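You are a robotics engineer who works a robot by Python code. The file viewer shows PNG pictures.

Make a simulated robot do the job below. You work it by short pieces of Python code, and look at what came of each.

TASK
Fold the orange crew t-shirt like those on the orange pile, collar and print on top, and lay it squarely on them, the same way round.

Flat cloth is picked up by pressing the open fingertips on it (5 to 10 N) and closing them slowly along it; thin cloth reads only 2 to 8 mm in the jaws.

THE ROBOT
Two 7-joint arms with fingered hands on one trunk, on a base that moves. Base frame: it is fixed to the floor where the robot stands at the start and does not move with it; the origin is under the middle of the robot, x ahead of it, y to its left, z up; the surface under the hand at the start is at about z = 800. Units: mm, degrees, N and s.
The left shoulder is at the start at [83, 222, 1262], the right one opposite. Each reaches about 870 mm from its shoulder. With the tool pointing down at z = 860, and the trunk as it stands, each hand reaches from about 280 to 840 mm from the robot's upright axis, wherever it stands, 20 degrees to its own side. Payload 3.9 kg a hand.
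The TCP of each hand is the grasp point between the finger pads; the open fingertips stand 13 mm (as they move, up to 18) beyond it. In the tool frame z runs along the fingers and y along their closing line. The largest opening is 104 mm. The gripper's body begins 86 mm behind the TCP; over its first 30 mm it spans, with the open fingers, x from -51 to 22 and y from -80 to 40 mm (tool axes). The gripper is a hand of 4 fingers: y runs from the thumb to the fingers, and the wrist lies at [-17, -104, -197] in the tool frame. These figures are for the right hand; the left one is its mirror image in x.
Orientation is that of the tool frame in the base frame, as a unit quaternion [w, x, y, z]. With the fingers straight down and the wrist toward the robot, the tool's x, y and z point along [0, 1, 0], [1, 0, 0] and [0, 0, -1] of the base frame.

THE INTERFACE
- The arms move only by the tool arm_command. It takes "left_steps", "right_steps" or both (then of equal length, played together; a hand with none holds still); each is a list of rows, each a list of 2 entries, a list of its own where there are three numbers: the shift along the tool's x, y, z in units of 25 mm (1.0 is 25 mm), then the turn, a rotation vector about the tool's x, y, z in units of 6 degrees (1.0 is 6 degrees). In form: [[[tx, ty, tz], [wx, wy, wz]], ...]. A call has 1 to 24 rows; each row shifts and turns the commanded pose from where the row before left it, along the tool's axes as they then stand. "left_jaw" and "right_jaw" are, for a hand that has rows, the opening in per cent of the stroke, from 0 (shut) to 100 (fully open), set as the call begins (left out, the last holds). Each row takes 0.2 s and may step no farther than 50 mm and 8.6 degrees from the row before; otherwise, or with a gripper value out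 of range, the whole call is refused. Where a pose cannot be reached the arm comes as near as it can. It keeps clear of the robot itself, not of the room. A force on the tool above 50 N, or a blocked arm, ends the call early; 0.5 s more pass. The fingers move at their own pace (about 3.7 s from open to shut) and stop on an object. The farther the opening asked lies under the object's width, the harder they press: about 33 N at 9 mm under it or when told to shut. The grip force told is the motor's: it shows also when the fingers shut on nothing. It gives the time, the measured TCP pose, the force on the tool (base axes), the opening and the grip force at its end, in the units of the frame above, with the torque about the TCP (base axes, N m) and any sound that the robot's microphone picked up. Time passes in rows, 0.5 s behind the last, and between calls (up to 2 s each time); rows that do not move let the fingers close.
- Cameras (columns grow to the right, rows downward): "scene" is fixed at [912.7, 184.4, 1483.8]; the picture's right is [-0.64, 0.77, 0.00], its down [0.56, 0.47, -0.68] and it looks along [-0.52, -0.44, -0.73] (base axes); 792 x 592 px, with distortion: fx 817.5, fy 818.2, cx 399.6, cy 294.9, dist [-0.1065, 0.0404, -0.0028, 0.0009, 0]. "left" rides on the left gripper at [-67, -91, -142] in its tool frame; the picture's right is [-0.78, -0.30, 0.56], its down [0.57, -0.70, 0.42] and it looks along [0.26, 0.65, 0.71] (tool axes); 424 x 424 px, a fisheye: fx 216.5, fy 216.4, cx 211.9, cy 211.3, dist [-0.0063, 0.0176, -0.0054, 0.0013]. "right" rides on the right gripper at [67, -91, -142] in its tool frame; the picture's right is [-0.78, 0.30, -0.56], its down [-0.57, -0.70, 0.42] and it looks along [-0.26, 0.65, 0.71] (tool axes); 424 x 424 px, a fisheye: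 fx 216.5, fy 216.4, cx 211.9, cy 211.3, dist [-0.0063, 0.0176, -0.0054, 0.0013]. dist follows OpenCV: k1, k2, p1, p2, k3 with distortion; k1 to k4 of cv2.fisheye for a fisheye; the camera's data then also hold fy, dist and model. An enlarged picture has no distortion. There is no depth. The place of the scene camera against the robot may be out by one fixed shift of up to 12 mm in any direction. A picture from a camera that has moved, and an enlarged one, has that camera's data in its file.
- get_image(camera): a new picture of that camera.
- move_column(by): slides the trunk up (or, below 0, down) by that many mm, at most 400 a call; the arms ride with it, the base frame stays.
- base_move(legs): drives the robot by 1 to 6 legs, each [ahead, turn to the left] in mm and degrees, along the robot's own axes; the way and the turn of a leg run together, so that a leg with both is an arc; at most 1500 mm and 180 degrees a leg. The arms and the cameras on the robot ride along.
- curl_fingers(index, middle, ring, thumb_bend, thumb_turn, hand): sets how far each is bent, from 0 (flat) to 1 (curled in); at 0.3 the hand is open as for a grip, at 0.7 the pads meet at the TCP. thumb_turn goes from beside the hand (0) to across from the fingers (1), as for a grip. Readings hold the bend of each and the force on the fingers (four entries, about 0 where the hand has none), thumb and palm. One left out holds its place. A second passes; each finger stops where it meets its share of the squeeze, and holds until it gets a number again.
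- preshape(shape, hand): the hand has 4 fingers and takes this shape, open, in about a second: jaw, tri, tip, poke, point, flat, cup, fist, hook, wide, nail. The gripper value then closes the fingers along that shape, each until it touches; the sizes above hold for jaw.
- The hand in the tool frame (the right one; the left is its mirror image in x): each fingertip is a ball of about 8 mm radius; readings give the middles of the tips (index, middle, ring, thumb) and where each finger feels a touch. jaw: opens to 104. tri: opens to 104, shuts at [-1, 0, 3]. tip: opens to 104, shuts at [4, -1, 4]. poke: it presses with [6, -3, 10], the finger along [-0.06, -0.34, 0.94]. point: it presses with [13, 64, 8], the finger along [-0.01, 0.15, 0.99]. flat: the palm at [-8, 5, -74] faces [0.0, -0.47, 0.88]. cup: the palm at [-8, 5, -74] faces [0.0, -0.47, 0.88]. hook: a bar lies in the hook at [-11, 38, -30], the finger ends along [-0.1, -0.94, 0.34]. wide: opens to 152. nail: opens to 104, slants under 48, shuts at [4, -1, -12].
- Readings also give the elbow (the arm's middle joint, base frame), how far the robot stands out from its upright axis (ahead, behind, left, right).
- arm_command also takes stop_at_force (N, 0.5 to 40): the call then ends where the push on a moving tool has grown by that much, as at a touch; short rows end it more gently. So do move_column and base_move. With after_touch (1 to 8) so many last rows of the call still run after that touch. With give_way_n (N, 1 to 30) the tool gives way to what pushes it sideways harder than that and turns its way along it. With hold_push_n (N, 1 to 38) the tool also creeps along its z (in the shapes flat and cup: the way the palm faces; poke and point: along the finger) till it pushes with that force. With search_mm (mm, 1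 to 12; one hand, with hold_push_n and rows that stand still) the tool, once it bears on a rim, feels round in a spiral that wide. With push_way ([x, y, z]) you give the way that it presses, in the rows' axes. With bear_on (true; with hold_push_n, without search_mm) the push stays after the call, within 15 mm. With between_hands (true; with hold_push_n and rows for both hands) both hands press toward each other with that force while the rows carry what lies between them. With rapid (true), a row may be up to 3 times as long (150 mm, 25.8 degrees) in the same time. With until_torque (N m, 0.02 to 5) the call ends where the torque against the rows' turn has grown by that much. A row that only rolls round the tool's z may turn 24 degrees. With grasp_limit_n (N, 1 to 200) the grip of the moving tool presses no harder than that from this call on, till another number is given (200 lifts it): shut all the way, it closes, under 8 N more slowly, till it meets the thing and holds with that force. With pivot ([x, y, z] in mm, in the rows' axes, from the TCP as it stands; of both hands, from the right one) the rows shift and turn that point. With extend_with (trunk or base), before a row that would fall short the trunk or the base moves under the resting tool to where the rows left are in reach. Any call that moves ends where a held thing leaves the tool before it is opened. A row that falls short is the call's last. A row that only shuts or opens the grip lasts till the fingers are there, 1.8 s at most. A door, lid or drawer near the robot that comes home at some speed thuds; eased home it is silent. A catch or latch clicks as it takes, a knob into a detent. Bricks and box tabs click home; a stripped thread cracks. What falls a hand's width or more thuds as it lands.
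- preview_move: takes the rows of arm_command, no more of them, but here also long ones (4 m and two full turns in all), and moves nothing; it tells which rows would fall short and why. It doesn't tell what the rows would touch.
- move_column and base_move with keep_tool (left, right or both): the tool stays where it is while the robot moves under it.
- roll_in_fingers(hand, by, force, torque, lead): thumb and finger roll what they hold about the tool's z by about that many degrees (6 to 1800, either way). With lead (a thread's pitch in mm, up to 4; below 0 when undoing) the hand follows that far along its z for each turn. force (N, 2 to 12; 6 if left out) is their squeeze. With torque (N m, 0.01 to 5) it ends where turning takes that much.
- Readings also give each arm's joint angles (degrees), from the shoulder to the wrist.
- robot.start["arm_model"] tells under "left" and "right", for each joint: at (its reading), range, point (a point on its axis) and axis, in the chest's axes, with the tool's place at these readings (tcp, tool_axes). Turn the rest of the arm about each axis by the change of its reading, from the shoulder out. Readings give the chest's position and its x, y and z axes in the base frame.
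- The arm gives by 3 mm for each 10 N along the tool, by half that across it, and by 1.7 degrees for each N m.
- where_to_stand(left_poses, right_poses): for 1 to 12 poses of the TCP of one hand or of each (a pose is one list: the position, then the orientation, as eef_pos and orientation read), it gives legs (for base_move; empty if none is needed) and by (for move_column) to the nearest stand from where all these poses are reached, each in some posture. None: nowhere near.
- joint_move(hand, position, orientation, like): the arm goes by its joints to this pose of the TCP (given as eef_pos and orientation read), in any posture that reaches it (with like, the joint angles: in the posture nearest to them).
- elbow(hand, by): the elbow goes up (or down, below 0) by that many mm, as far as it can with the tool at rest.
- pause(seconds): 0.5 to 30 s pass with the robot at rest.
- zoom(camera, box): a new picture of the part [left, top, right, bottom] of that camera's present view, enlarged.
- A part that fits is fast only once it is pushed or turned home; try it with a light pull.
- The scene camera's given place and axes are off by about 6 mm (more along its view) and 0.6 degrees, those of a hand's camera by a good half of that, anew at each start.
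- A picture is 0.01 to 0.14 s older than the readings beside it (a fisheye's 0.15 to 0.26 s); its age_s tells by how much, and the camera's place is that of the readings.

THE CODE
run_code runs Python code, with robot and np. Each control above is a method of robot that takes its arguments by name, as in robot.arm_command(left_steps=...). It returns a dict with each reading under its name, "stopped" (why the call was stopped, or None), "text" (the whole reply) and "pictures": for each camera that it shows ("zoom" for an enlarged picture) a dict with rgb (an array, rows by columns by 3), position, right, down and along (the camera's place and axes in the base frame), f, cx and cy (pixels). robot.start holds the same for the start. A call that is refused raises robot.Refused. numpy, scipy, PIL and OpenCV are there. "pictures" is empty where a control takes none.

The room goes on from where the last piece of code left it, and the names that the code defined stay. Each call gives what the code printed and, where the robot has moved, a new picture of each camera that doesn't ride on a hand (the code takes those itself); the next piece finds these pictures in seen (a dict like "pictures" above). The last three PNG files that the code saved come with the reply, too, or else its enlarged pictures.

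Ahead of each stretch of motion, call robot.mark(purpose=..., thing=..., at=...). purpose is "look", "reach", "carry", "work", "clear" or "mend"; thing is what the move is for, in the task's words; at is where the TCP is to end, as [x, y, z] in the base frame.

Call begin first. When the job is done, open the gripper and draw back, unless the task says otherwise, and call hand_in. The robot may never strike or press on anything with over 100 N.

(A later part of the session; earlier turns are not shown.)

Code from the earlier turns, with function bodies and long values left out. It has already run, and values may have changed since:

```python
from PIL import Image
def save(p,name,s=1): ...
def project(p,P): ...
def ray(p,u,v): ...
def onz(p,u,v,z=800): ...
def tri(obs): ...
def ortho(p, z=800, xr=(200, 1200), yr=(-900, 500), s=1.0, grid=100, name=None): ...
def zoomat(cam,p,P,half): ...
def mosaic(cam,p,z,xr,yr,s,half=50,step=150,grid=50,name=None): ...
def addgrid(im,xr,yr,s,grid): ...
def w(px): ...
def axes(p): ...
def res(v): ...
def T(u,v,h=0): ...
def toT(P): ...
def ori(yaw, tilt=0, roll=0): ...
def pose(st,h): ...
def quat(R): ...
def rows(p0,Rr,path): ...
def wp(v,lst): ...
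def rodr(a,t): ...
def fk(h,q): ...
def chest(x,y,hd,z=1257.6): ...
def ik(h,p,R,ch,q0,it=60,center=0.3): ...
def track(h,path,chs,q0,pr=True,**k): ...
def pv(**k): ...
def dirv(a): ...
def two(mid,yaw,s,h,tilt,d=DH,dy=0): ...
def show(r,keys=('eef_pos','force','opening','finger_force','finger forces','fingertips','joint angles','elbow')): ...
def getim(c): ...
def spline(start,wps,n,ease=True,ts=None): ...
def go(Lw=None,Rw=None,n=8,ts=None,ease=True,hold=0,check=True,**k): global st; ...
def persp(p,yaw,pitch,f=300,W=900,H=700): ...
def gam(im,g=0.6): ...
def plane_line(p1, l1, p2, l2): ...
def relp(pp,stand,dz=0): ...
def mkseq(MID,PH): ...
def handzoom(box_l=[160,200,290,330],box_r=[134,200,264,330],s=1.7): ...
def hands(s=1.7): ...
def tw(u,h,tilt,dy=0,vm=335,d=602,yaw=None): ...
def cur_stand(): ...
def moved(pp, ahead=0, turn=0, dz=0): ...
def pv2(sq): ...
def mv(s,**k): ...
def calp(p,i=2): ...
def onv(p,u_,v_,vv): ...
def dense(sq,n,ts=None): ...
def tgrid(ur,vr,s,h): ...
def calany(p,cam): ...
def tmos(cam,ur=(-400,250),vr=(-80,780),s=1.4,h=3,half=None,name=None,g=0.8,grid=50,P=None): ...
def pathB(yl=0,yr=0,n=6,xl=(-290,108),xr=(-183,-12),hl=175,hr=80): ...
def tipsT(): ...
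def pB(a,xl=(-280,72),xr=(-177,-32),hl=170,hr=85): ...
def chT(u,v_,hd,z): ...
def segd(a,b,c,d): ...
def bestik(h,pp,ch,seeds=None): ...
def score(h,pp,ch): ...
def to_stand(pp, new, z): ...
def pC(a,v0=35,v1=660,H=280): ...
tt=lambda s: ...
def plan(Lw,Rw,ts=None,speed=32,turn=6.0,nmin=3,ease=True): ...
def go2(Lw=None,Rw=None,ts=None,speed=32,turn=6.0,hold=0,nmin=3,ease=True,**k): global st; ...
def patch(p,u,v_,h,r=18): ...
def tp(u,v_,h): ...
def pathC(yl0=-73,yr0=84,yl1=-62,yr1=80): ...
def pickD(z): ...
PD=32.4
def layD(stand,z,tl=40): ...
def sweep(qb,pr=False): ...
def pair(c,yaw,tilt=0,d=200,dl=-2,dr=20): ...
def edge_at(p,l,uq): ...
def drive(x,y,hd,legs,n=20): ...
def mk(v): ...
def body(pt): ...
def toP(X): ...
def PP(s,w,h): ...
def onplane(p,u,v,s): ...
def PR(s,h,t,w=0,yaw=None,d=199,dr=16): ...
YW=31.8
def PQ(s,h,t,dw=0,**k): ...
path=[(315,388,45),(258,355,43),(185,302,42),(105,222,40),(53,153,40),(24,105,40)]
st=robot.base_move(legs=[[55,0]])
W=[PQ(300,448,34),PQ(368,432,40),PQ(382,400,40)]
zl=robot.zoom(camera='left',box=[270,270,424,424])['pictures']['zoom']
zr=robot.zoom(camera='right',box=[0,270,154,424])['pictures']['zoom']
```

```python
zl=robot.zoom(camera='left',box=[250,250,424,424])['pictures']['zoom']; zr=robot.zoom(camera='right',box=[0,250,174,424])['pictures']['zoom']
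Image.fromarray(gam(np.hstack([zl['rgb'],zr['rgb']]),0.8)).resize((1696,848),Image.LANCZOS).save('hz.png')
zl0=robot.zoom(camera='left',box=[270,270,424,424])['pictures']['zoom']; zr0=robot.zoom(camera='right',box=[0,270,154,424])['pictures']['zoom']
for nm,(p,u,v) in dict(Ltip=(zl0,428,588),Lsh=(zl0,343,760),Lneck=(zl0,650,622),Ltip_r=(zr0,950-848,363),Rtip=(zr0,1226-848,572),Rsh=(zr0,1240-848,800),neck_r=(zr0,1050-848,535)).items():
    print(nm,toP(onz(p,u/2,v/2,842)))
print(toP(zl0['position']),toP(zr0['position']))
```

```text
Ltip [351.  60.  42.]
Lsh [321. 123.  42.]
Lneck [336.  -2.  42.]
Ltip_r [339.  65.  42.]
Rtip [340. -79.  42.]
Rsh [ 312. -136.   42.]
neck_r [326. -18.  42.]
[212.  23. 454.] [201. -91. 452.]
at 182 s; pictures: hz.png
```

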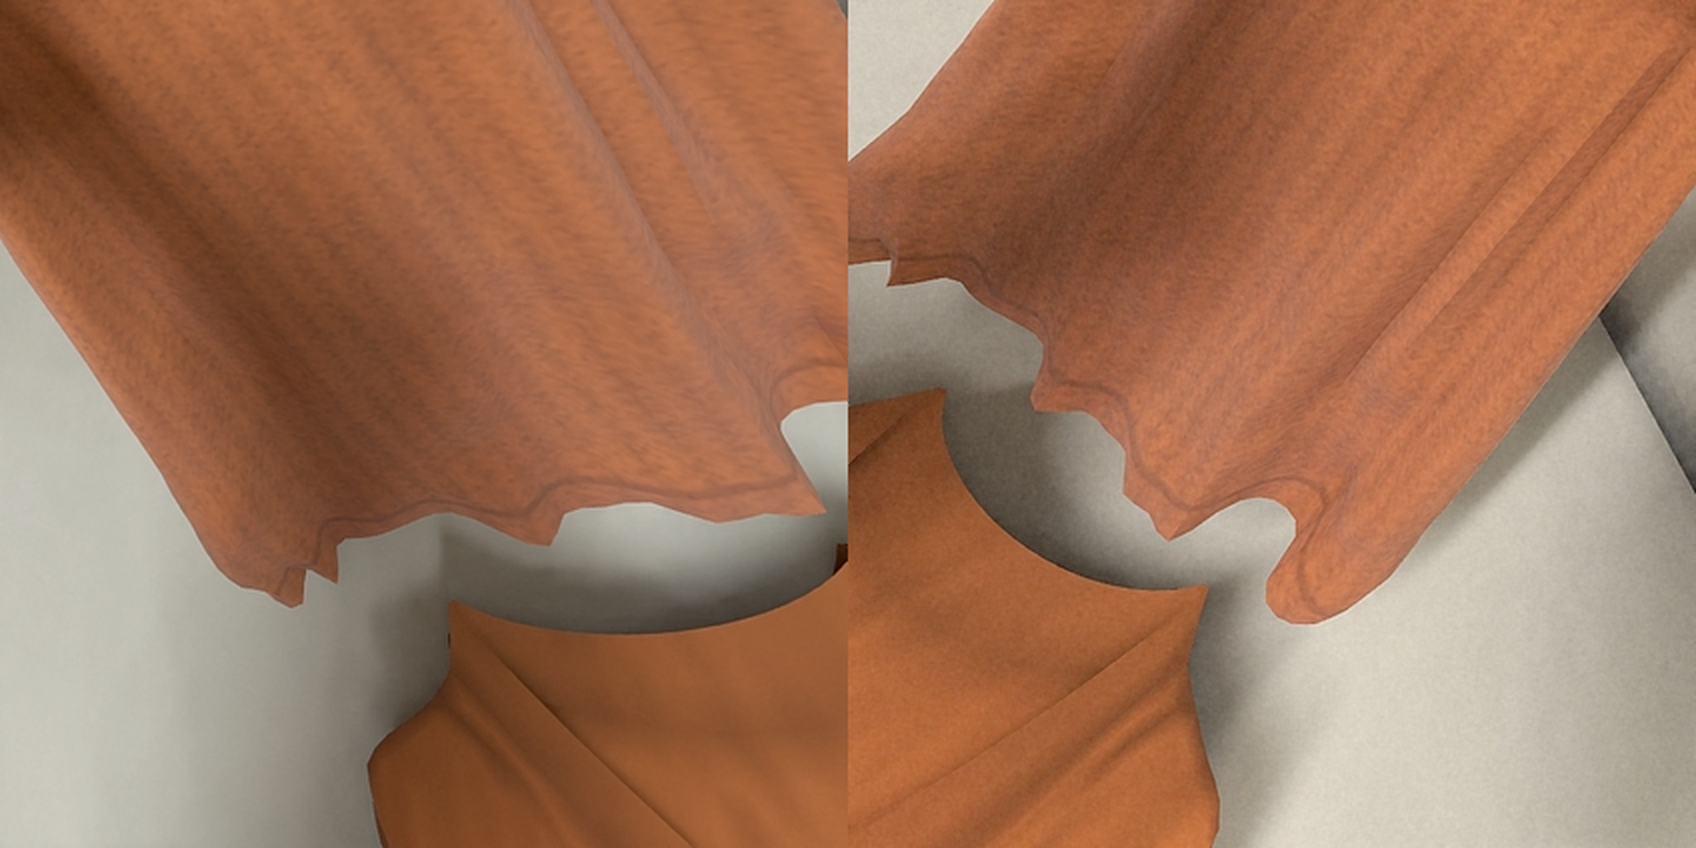

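```python
for nm,o in dict(mid=[(zl,550,545),(zr,1035-848,410)],r=[(zl,823,513),(zr,1170-848,538)],l=[(zl,337,582),(zr,889-848,286)],piletip=[(zl,452,600),(zr,944-848,388)]).items():
    X,e=tri([(p,u/2,v/2) for p,u,v in o]); print(nm,toP(X),np.round(e,1))
for nm,(p,u,v) in dict(Lc=(zl,215,568),Lc2=(zl,295,605),Rc=(zr,1310-848,624),Rc2=(zr,1385-848,580)).items():
    print(nm,[toP(onz(p,u/2,v/2,zz)) for zz in (850,870)])
```

```text
mid [327.  12. 115.] [5.5 5.5]
r [323. -59. 116.] [4.4 4.4]
l [330.  88. 111.] [6.2 6.2]
piletip [336.  56.  69.] [5.9 5.9]
Lc [array([372., 157.,  50.]), array([364., 150.,  70.])]
Lc2 [array([356., 124.,  50.]), array([349., 119.,  70.])]
Rc [array([ 345., -126.,   50.]), array([ 338., -124.,   70.])]
Rc2 [array([ 365., -145.,   50.]), array([ 357., -143.,   70.])]
at 182 s; pictures: none, as the robot has not moved
```

```python
def PQ(s,h,t,dw=0,**k): return PR(s,h,t,w=-12+dw+s*np.tan(np.radians(YW-PD)),yaw=YW,**k)
W=[PQ(*x) for x in [(369,378,40),(335,357,40),(270,334,40),(200,292,40),(115,215,40),(58,148,40),(28,102,40)]]
robot.mark(purpose="carry", thing="folded orange t-shirt", at=PP(28,-12,102).round().tolist())
go2([x[0] for x in W],[x[1] for x in W],speed=24)
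print(st['left_force'],st['right_force'],st['chest position'],toP(pose(st,'left')[0]),toP(pose(st,'right')[0]))
a,b=hands()
z=robot.zoom(camera='scene',box=[0,40,260,330])['pictures']['zoom']
Image.fromarray(gam(z['rgb'],0.8)).resize((1584,1176),Image.LANCZOS).save('z.png')
```

```text
rows 24 stopped None []
[2.5, -2.7, 0.2] [-1.7, 2.9, -0.2] [98.1, -1024.4, 1249.9] [ 30.  89. 103.] [  28. -112.  102.]
at 188 s; pictures: scene, h.png, z.png
```

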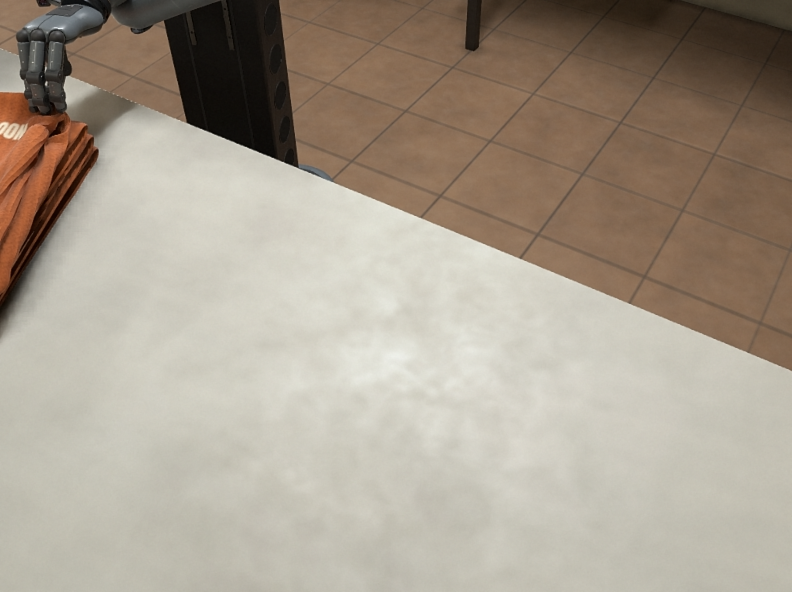

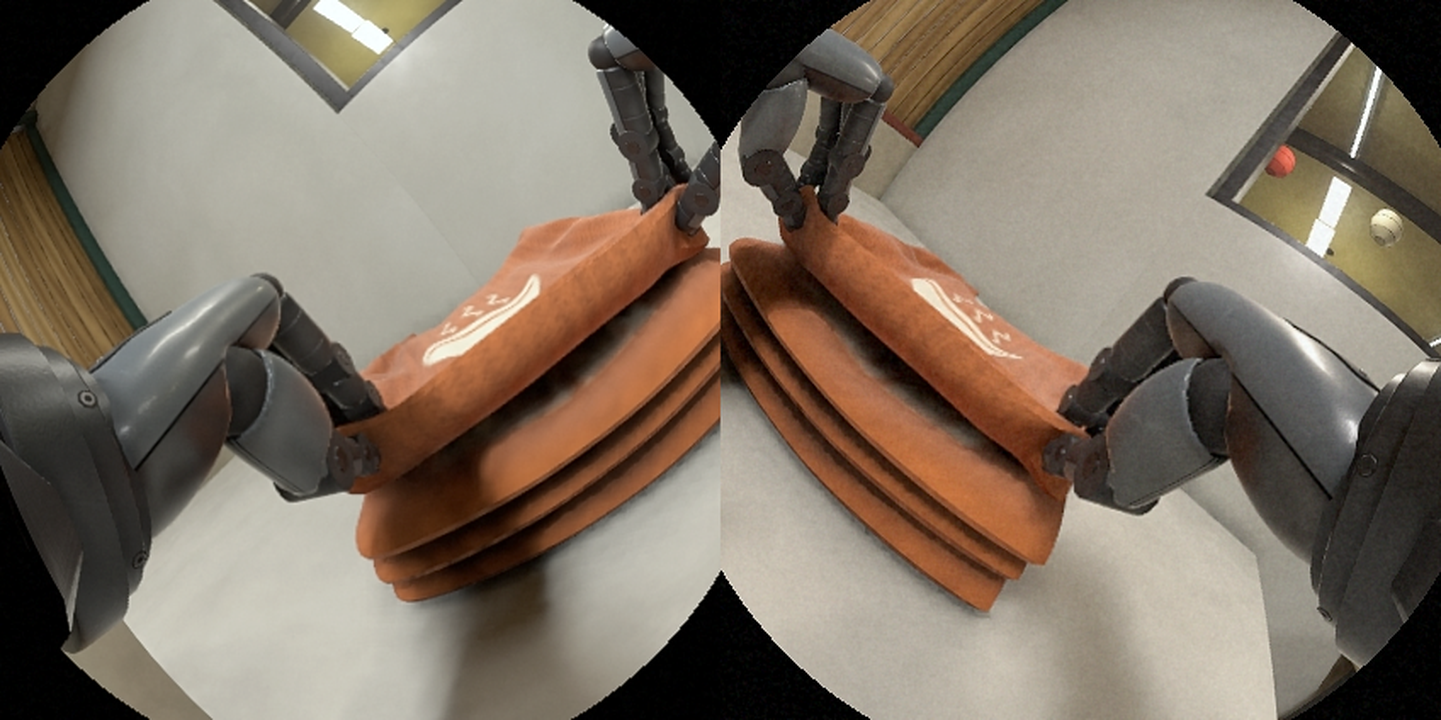

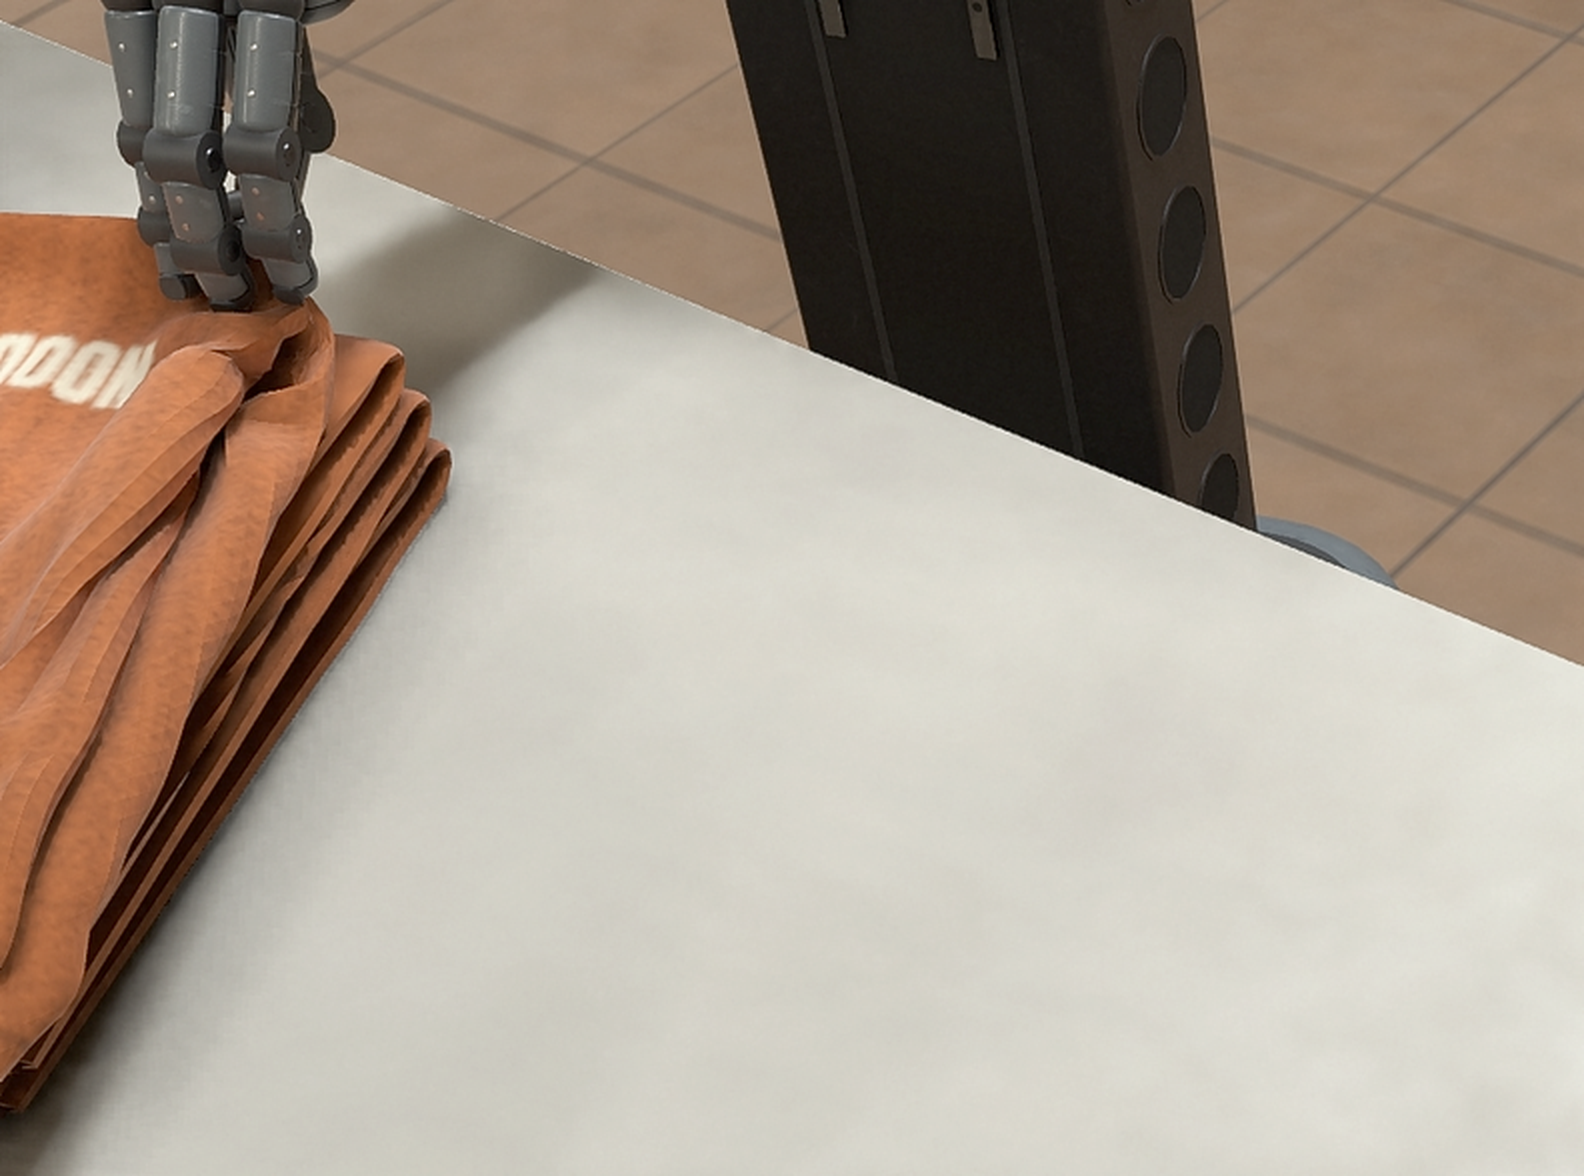

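```python
zl=robot.zoom(camera='left',box=[180,80,424,324])['pictures']['zoom']; zr=robot.zoom(camera='right',box=[0,80,244,324])['pictures']['zoom']
Image.fromarray(gam(np.hstack([zl['rgb'],zr['rgb']]),0.8)).resize((1800,900),Image.LANCZOS).save('hz.png')
z=robot.zoom(camera='scene',box=[0,70,150,190])['pictures']['zoom']
Image.fromarray(gam(z['rgb'],0.8)).resize((1188,882),Image.LANCZOS).save('z.png')
for nm,(p,u,v) in dict(Lc=(a,360/1.7,548/1.7),Rc=(b,(1045-721)/1.7,562/1.7),Lc_r=(b,(733-721)/1.7,243/1.7)).items():
    print(nm,toP(onz(p,u,v,842)))
for nm,(p,u,v) in dict(Lc=(a,400/1.7,600/1.7),Rc=(b,(988-721)/1.7,611/1.7)).items():
    print('low',nm,toP(onz(p,u,v,805)))
X,e=tri([(a,360/1.7,548/1.7),(b,(733-721)/1.7,243/1.7)]); print(toP(X),e)
X,e=tri([(a,349/1.7,491/1.7),(b,(782-721)/1.7,235/1.7)]); print('pack L corner',toP(X),e)
X,e=tri([(a,708/1.7,243/1.7),(b,(1060-721)/1.7,500/1.7)]); print('pack R corner',toP(X),e)
X,e=tri([(a,537/1.7,277/1.7),(b,(1020-721)/1.7,358/1.7)]); print('bowl R',toP(X),e)
X,e=tri([(a,424/1.7,362/1.7),(b,(914-721)/1.7,281/1.7)]); print('bowl L',toP(X),e)
```

```text
Lc [ 29. 137.  42.]
Rc [   3. -138.   42.]
Lc_r [ 12. 151.  42.]
low Lc [ 12. 133.   5.]
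low Rc [ -13. -132.    5.]
[-10. 112.  63.] [np.float64(4.528485117714306), np.float64(4.528485117714153)]
pack L corner [ 28. 116.  74.] [np.float64(4.642300497493643), np.float64(4.642300497493715)]
pack R corner [  25. -127.   68.] [np.float64(2.3636380469219302), np.float64(2.3636380469217273)]
bowl R [129. -54.  88.] [np.float64(1.162766619555688), np.float64(1.1627666195555326)]
bowl L [118.  52.  87.] [np.float64(4.1163773357984725), np.float64(4.116377335798494)]
at 191 s; pictures: hz.png, z.png
```

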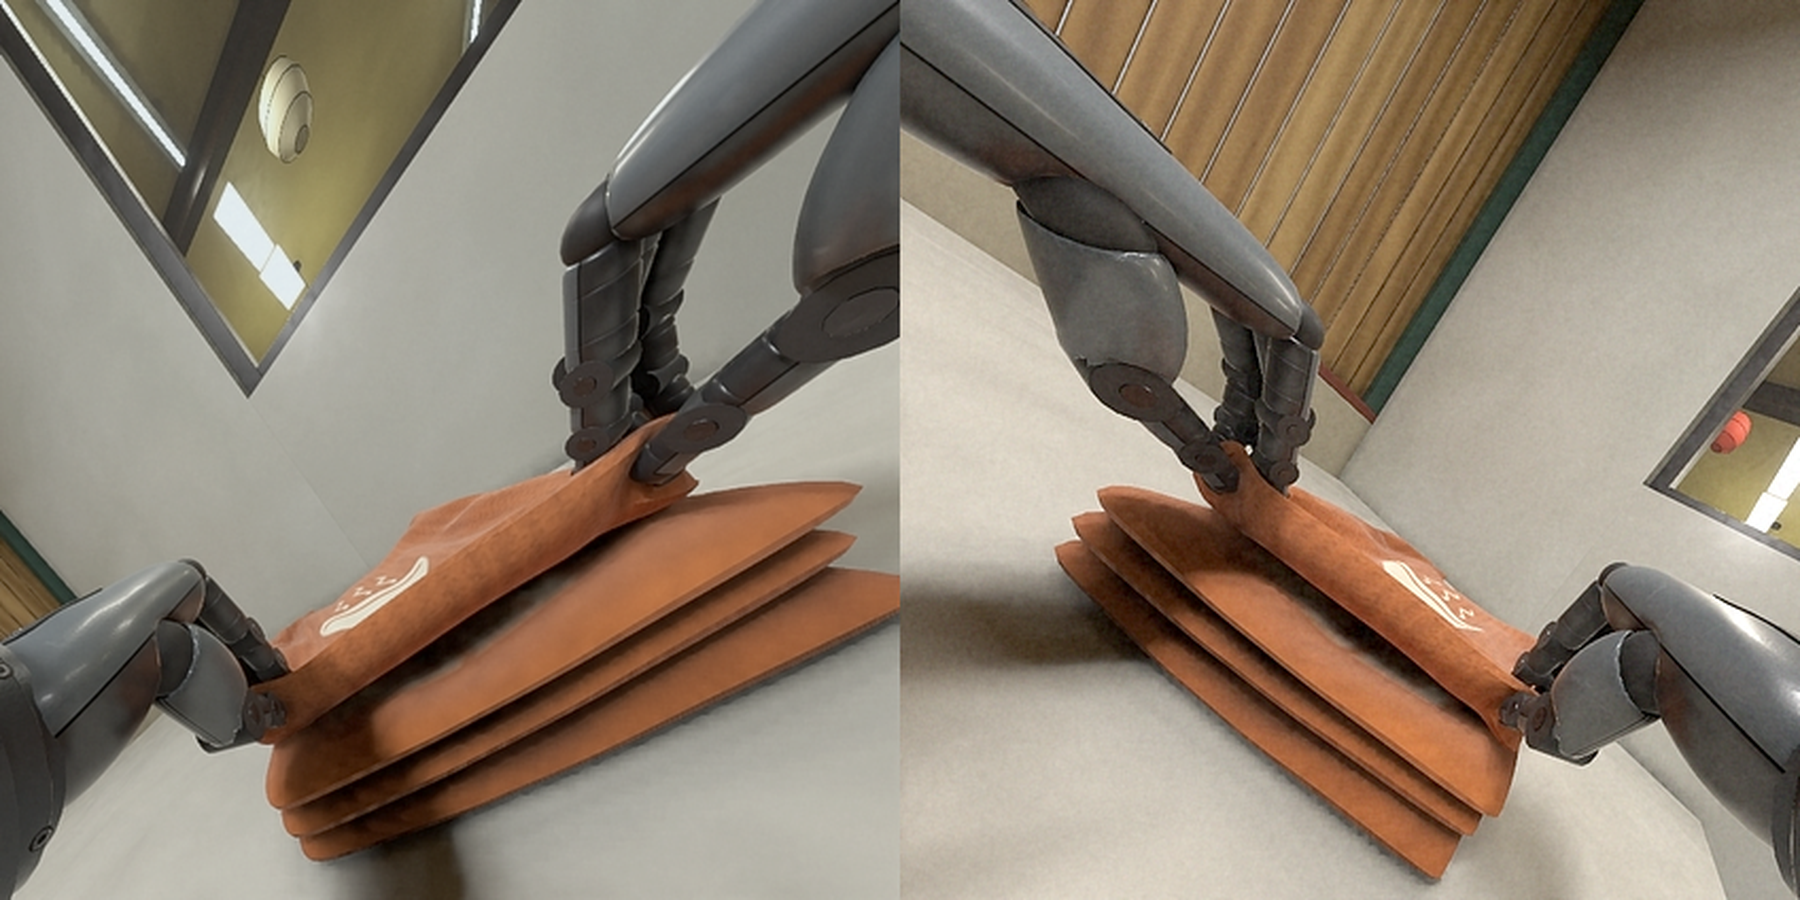

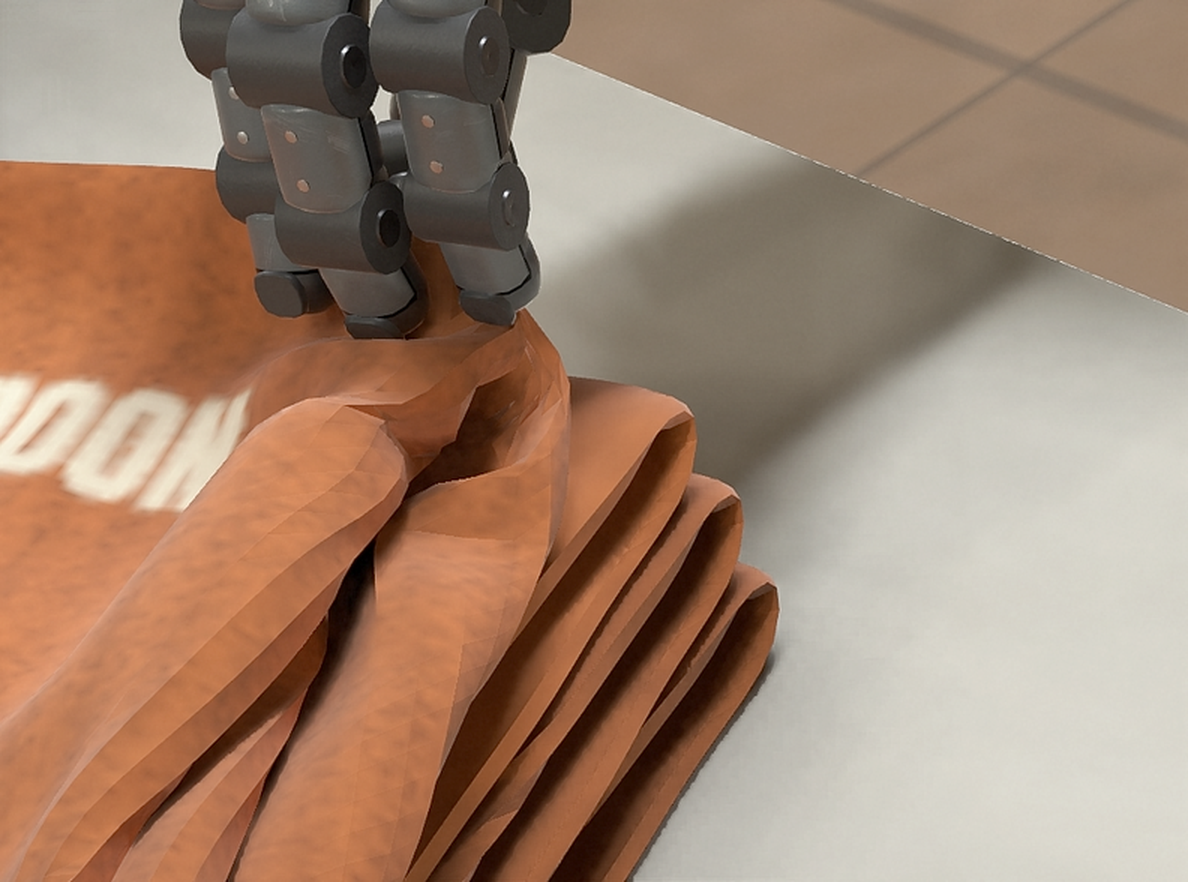

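```python
z=robot.zoom(camera='scene',box=[0,200,160,320])['pictures']['zoom']
Image.fromarray(gam(z['rgb'],0.8)).resize((1188,882),Image.LANCZOS).save('z.png')
zl=robot.zoom(camera='left',box=[260,110,380,230])['pictures']['zoom']; zr=robot.zoom(camera='right',box=[90,110,220,240])['pictures']['zoom']
Image.fromarray(gam(np.hstack([zl['rgb'],zr['rgb']]),0.8)).resize((1696,848),Image.LANCZOS).save('hz.png')
p1=getim('scene')
for (u,v) in [(0,296),(10,280),(14,268),(0,312)]: print(u,v,toP(onz(calp(p1),u,v,850)),toP(onz(calp(p1),u,v,805)))
for tl in (50,55): print(pv2([PQ(2,76,tl),PQ(-70,80,tl),PQ(-90,200,30)]))
print(st['left_joint angles'],st['right_joint angles'],st['left_elbow'],st['right_elbow'])
```

```text
0 296 [312. 158.  50.] [275. 121.   5.]
10 280 [288. 158.  50.] [249. 121.   5.]
14 268 [270. 154.  50.] [229. 117.   5.]
0 312 [334. 169.  50.] [298. 133.   5.]
['every row is in reach']
['every row is in reach']
[29.3, 43.7, -80.6, 109.3, -43.5, -80.1, 107.3] [-11.3, 26.4, -27.1, 112.2, -11.1, -13.8, 29.6] [134.9, -580.0, 1058.9] [270.1, -1319.1, 985.9]
at 192 s; pictures: scene, z.png, hz.png
```

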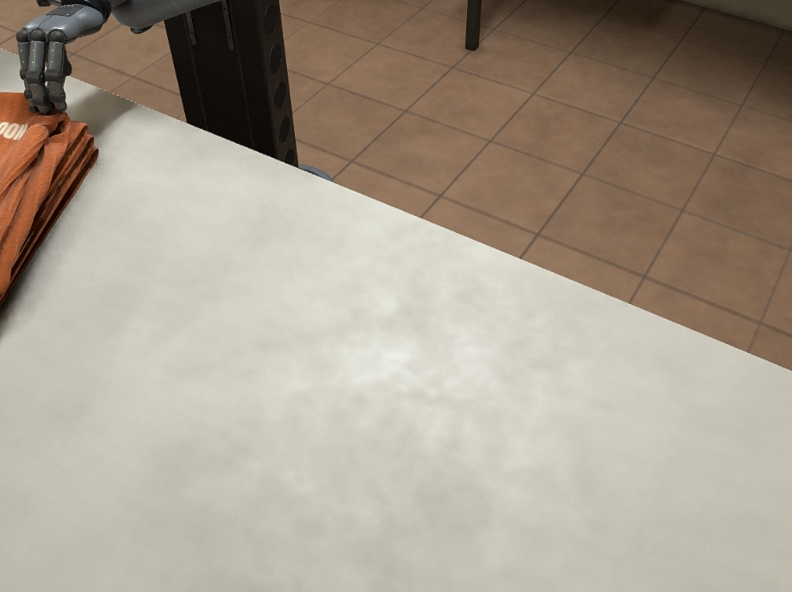

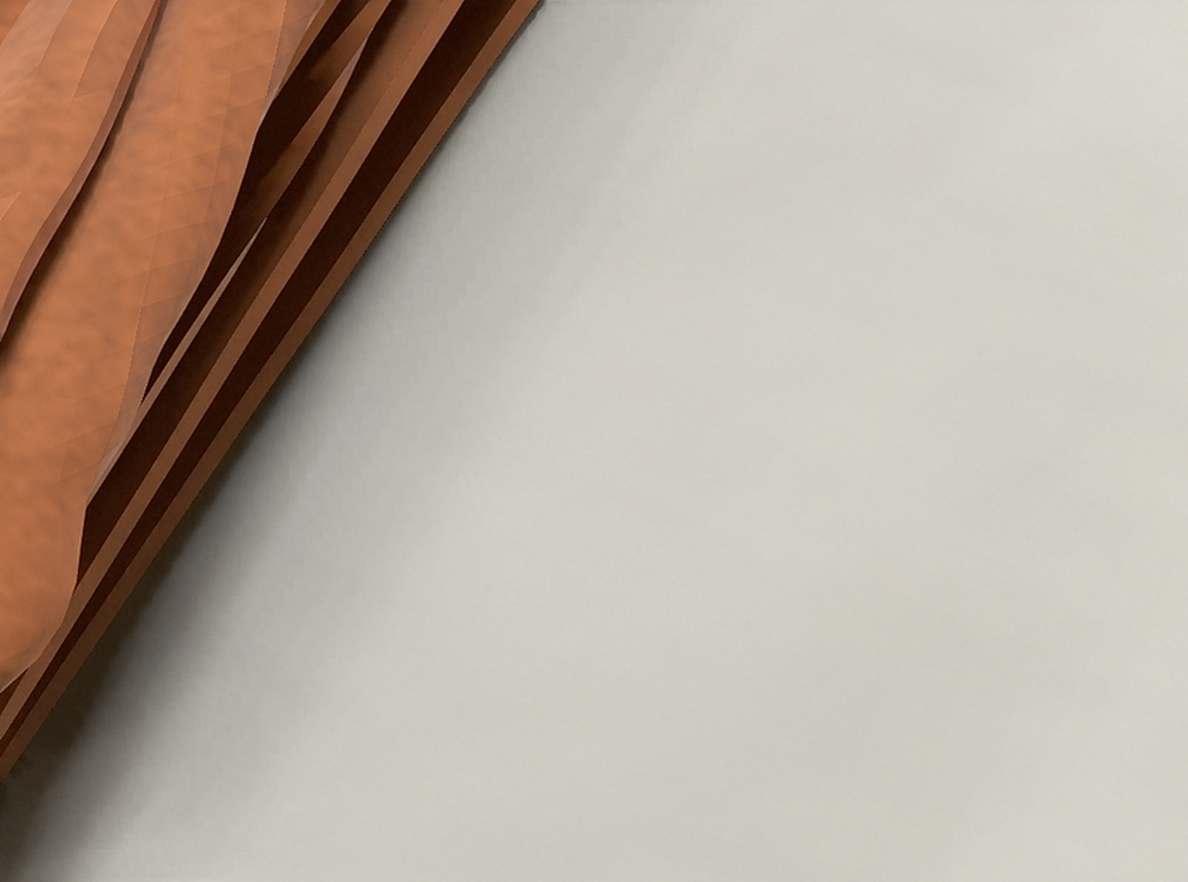

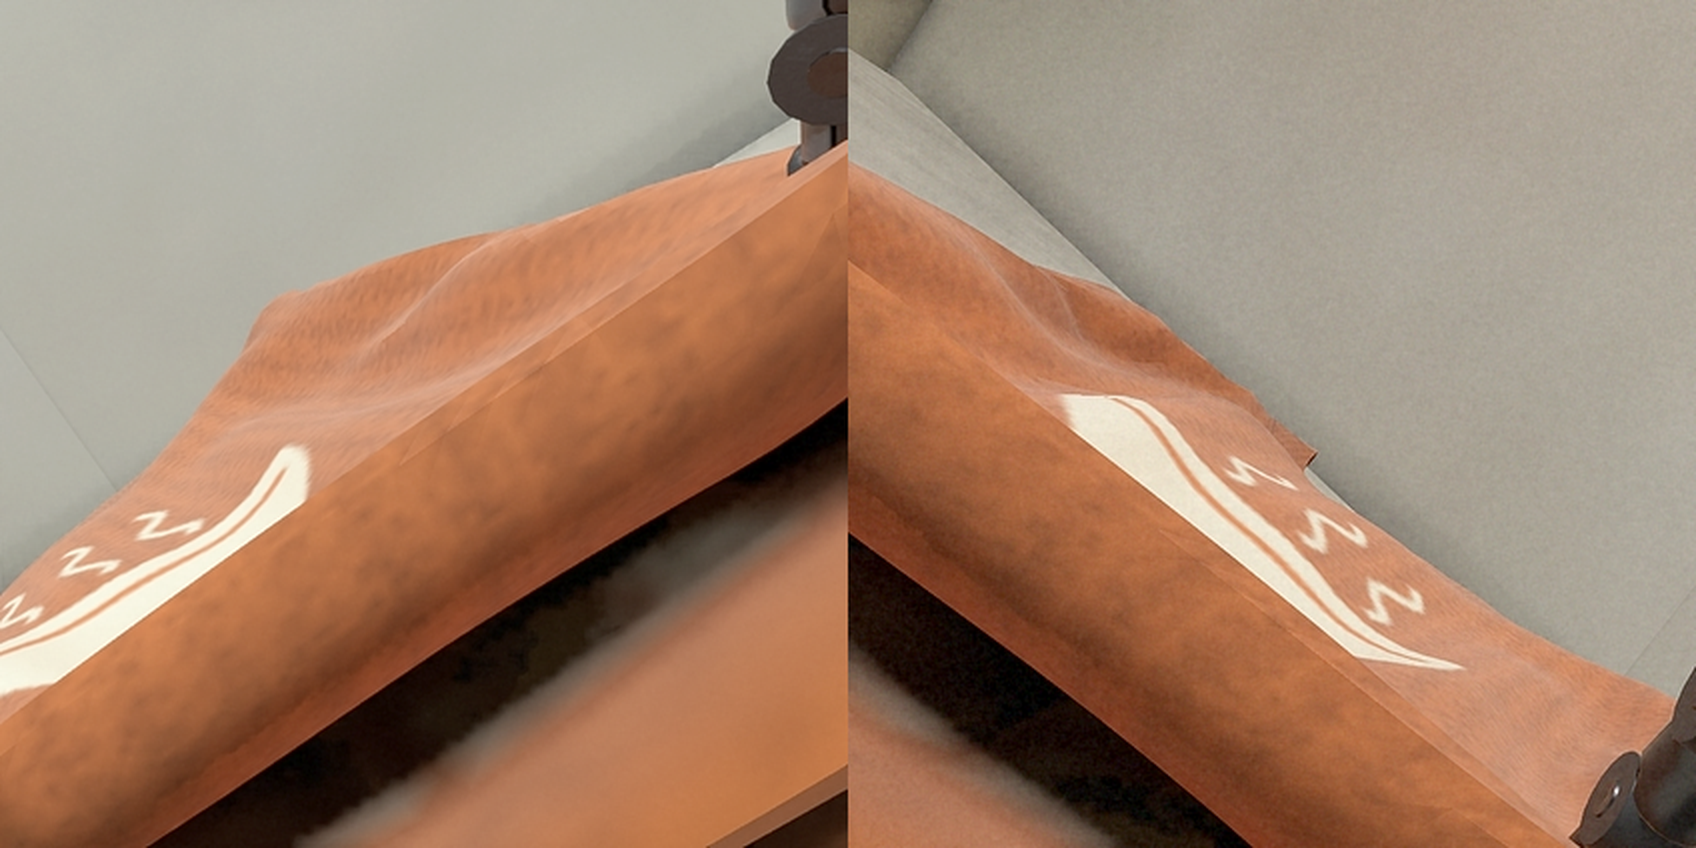

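```python
W=[PQ(14,88,46,dw=1),PQ(2,77,52,dw=2)]
robot.mark(purpose="carry", thing="folded orange t-shirt", at=PP(2,-10,77).round().tolist())
go2([x[0] for x in W],[x[1] for x in W],speed=8,turn=3)
print(st['left_force'],st['right_force'],st['chest position'],toP(pose(st,'left')[0]),toP(pose(st,'right')[0]))
a,b=hands()
z=robot.zoom(camera='scene',box=[0,70,200,220])['pictures']['zoom']
Image.fromarray(gam(z['rgb'],0.8)).resize((1188,882),Image.LANCZOS).save('z.png')
```

```text
rows 6 stopped None []
[2.9, -0.9, 6.4] [-0.4, 1.6, 3.8] [97.2, -1024.9, 1249.8] [ 3. 90. 81.] [   1. -108.   80.]
at 194 s; pictures: scene, h.png, z.png
```

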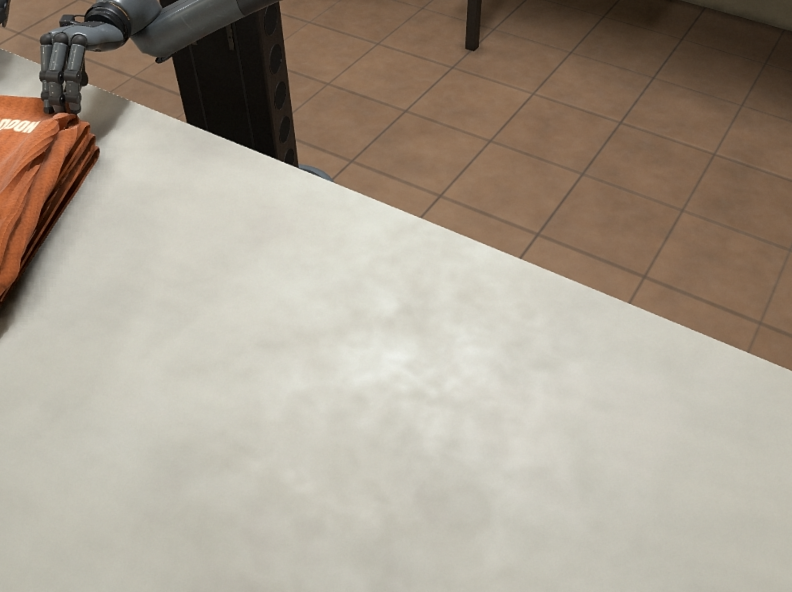

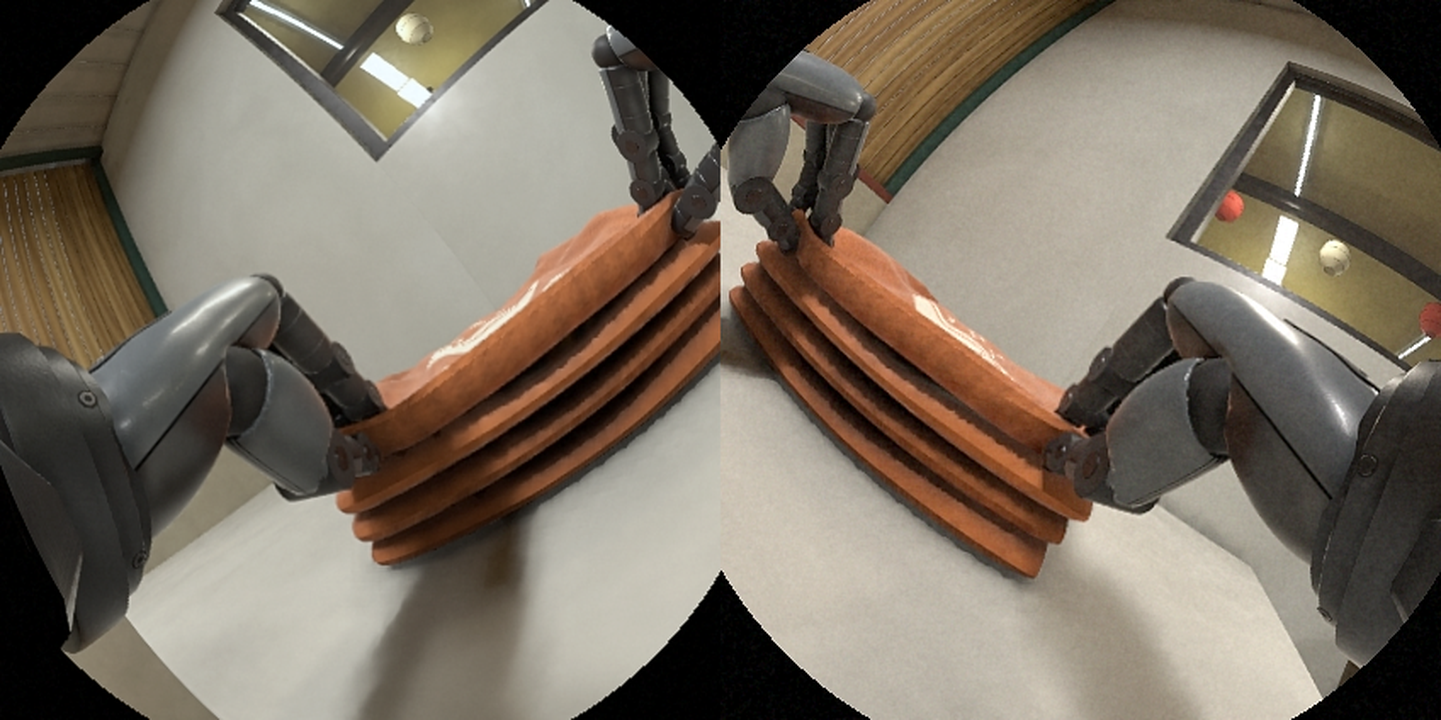

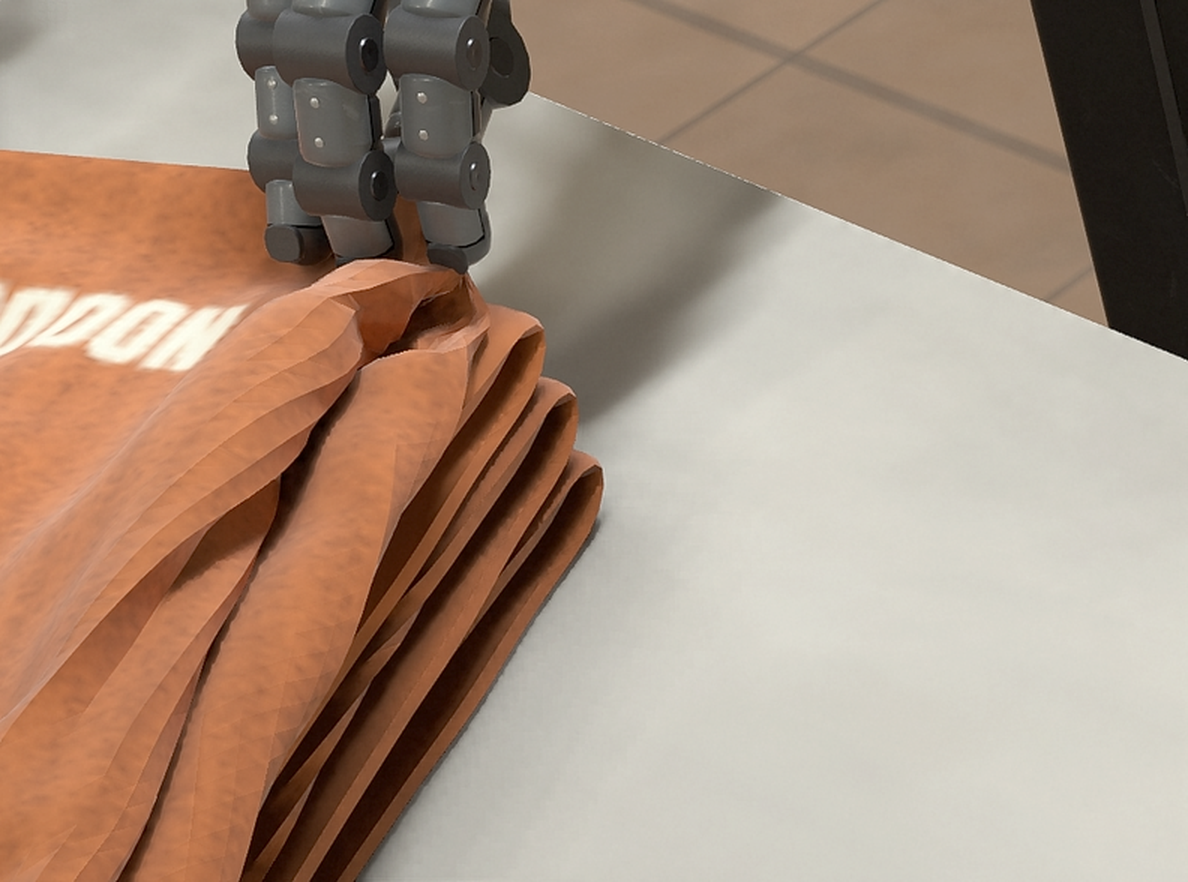

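```python
zl=robot.zoom(camera='left',box=[324,80,424,180])['pictures']['zoom']; zr=robot.zoom(camera='right',box=[0,100,100,200])['pictures']['zoom']
Image.fromarray(gam(np.hstack([zl['rgb'],zr['rgb']]),0.7)).resize((1696,848),Image.LANCZOS).save('hz.png')
zl2=robot.zoom(camera='left',box=[170,220,290,340])['pictures']['zoom']; zr2=robot.zoom(camera='right',box=[134,220,254,340])['pictures']['zoom']
Image.fromarray(gam(np.hstack([zl2['rgb'],zr2['rgb']]),0.7)).resize((1696,848),Image.LANCZOS).save('a.png')
for h_ in ('left','right'):
    P_,R_=pose(st,h_); print(h_,[toP(P_+R_.apply(t)).tolist() for t in st[h_+'_fingertips']])
```

```text
left [[7.0, 83.0, 81.0], [12.0, 101.0, 80.0], [5.0, 119.0, 81.0], [-4.0, 98.0, 70.0]]
right [[7.0, -99.0, 82.0], [9.0, -117.0, 78.0], [8.0, -136.0, 80.0], [-6.0, -105.0, 70.0]]
at 194 s; pictures: hz.png, a.png
```

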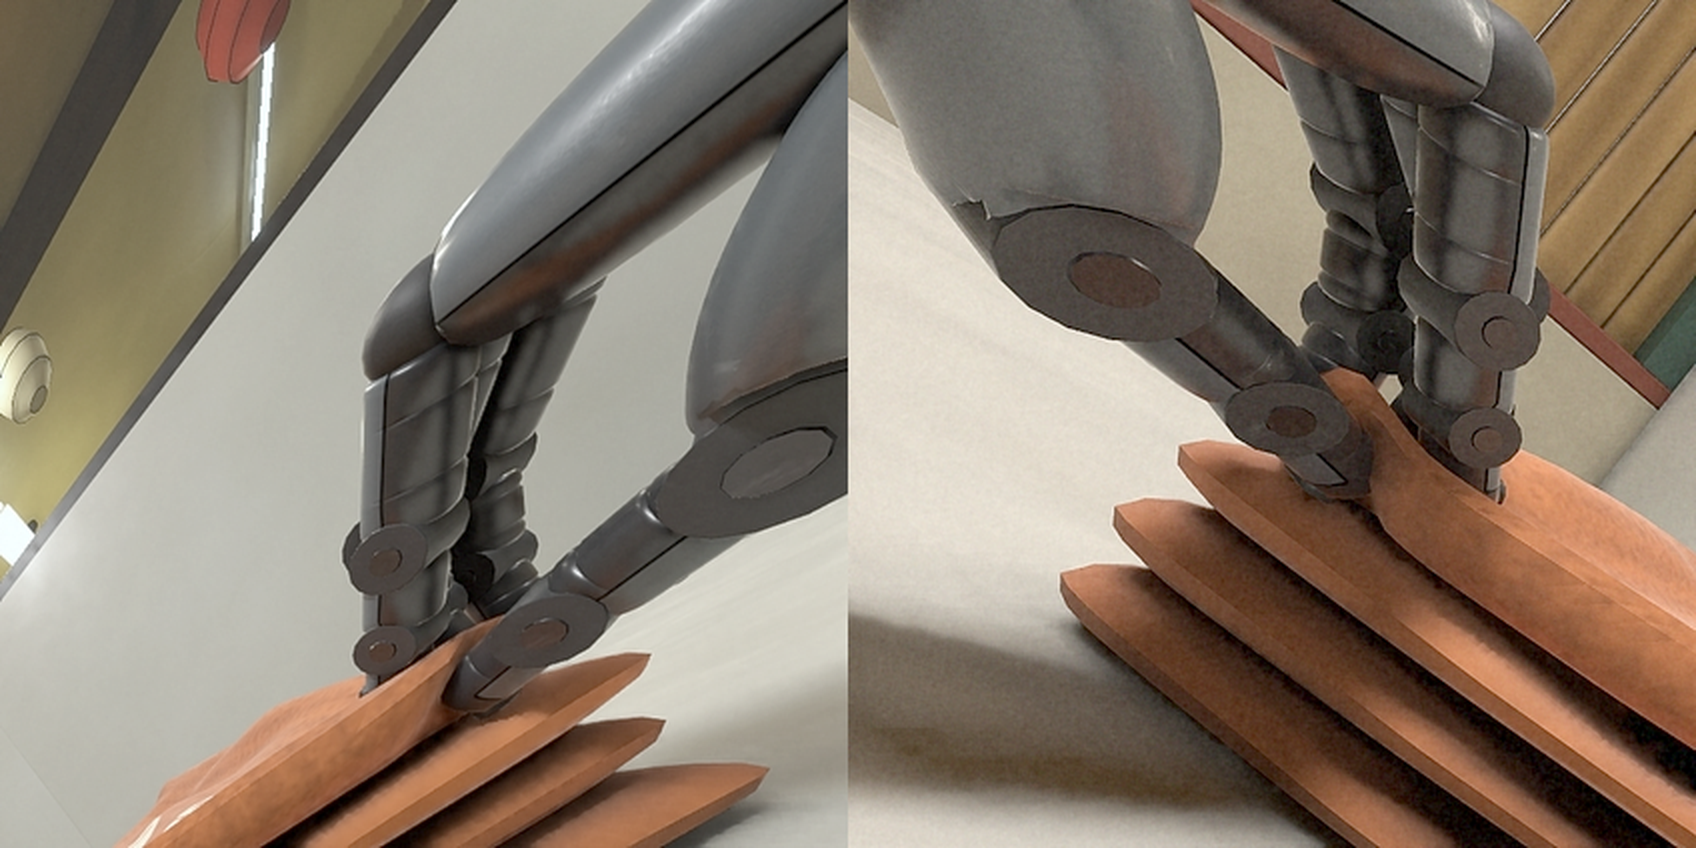

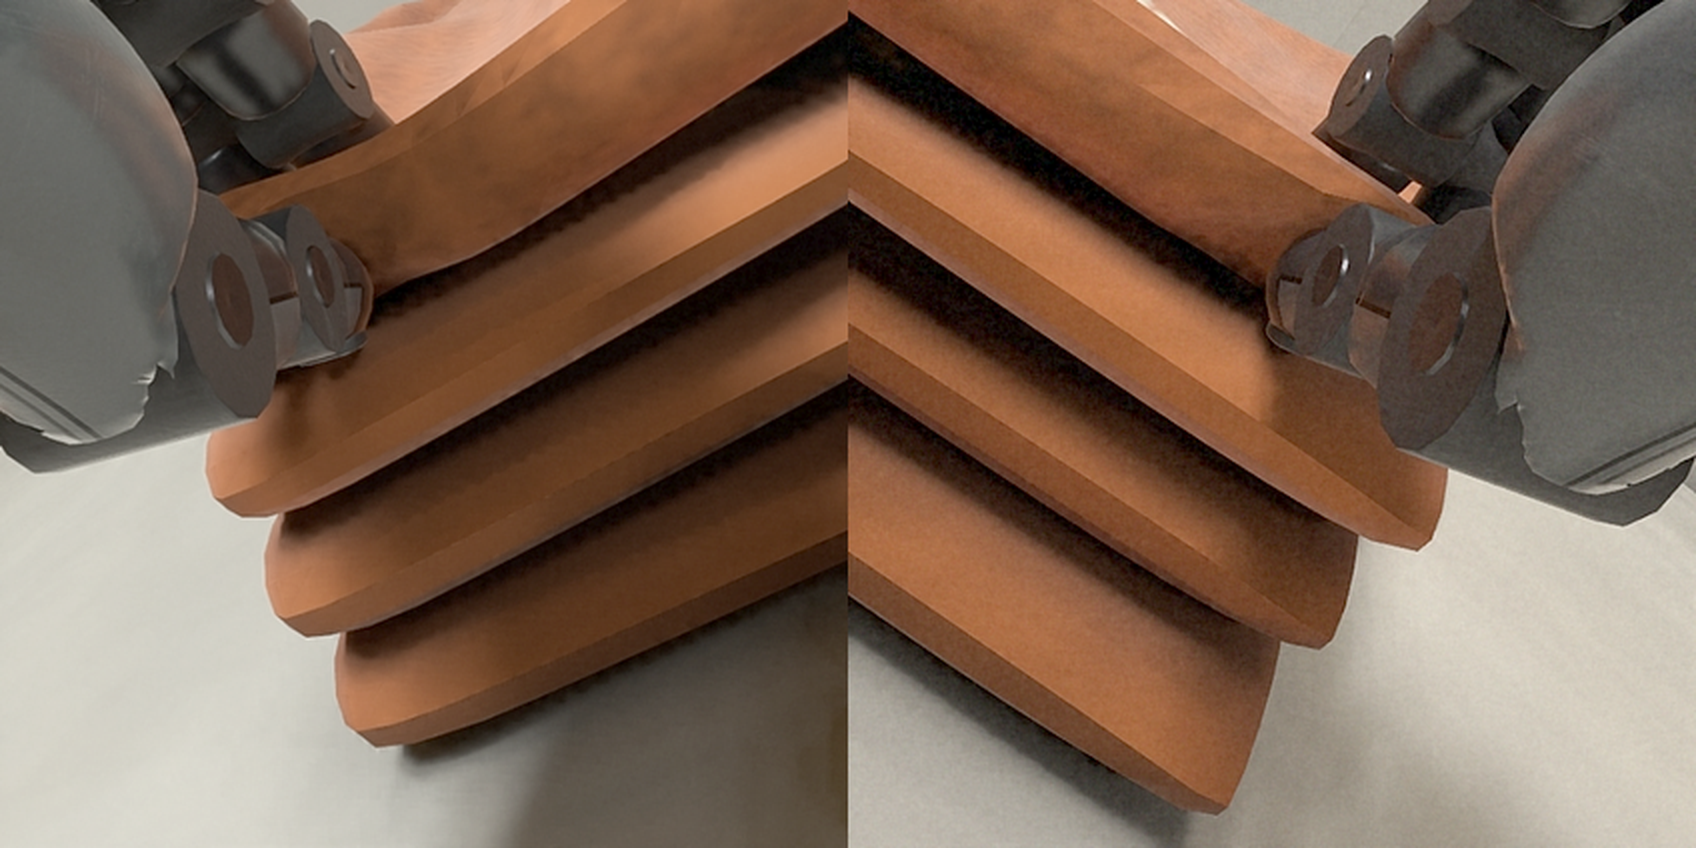

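```python
for nm,o in dict(pileL=[(zl2,220,500),(zr,1183-848,443)],pileR=[(zr2,1430-848,535),(zl,648,655)],midL=[(zl2,280,615),(zr,1115-848,507)],midR=[(zr2,1335-848,632),(zl,664,720)],lowL=[(zl2,350,728),(zr,1062-848,573)],lowR=[(zr2,1230-848,800),(zl,768,768)],
                 packL=[(zl2,222,195),(zr,1335-848,368)],packR=[(zr2,1420-848,215),(zl,500,617)]).items():
    X,e=tri([(p,u/2,v/2) for p,u,v in o]); print(nm,toP(X),np.round(e,1))
```

```text
pileL [-18. 114.  53.] [1.9 1.9]
pileR [ -11. -135.   50.] [2.6 2.6]
midL [-17. 117.  35.] [3.1 3.1]
midR [  -7. -133.   31.] [2.6 2.6]
lowL [-15. 120.  17.] [3.3 3.3]
lowR [ -18. -130.   13.] [3. 3.]
packL [-31.  85.  86.] [2.2 2.2]
packR [ -19. -109.   82.] [1.1 1.1]
at 194 s; pictures: none, as the robot has not moved
```

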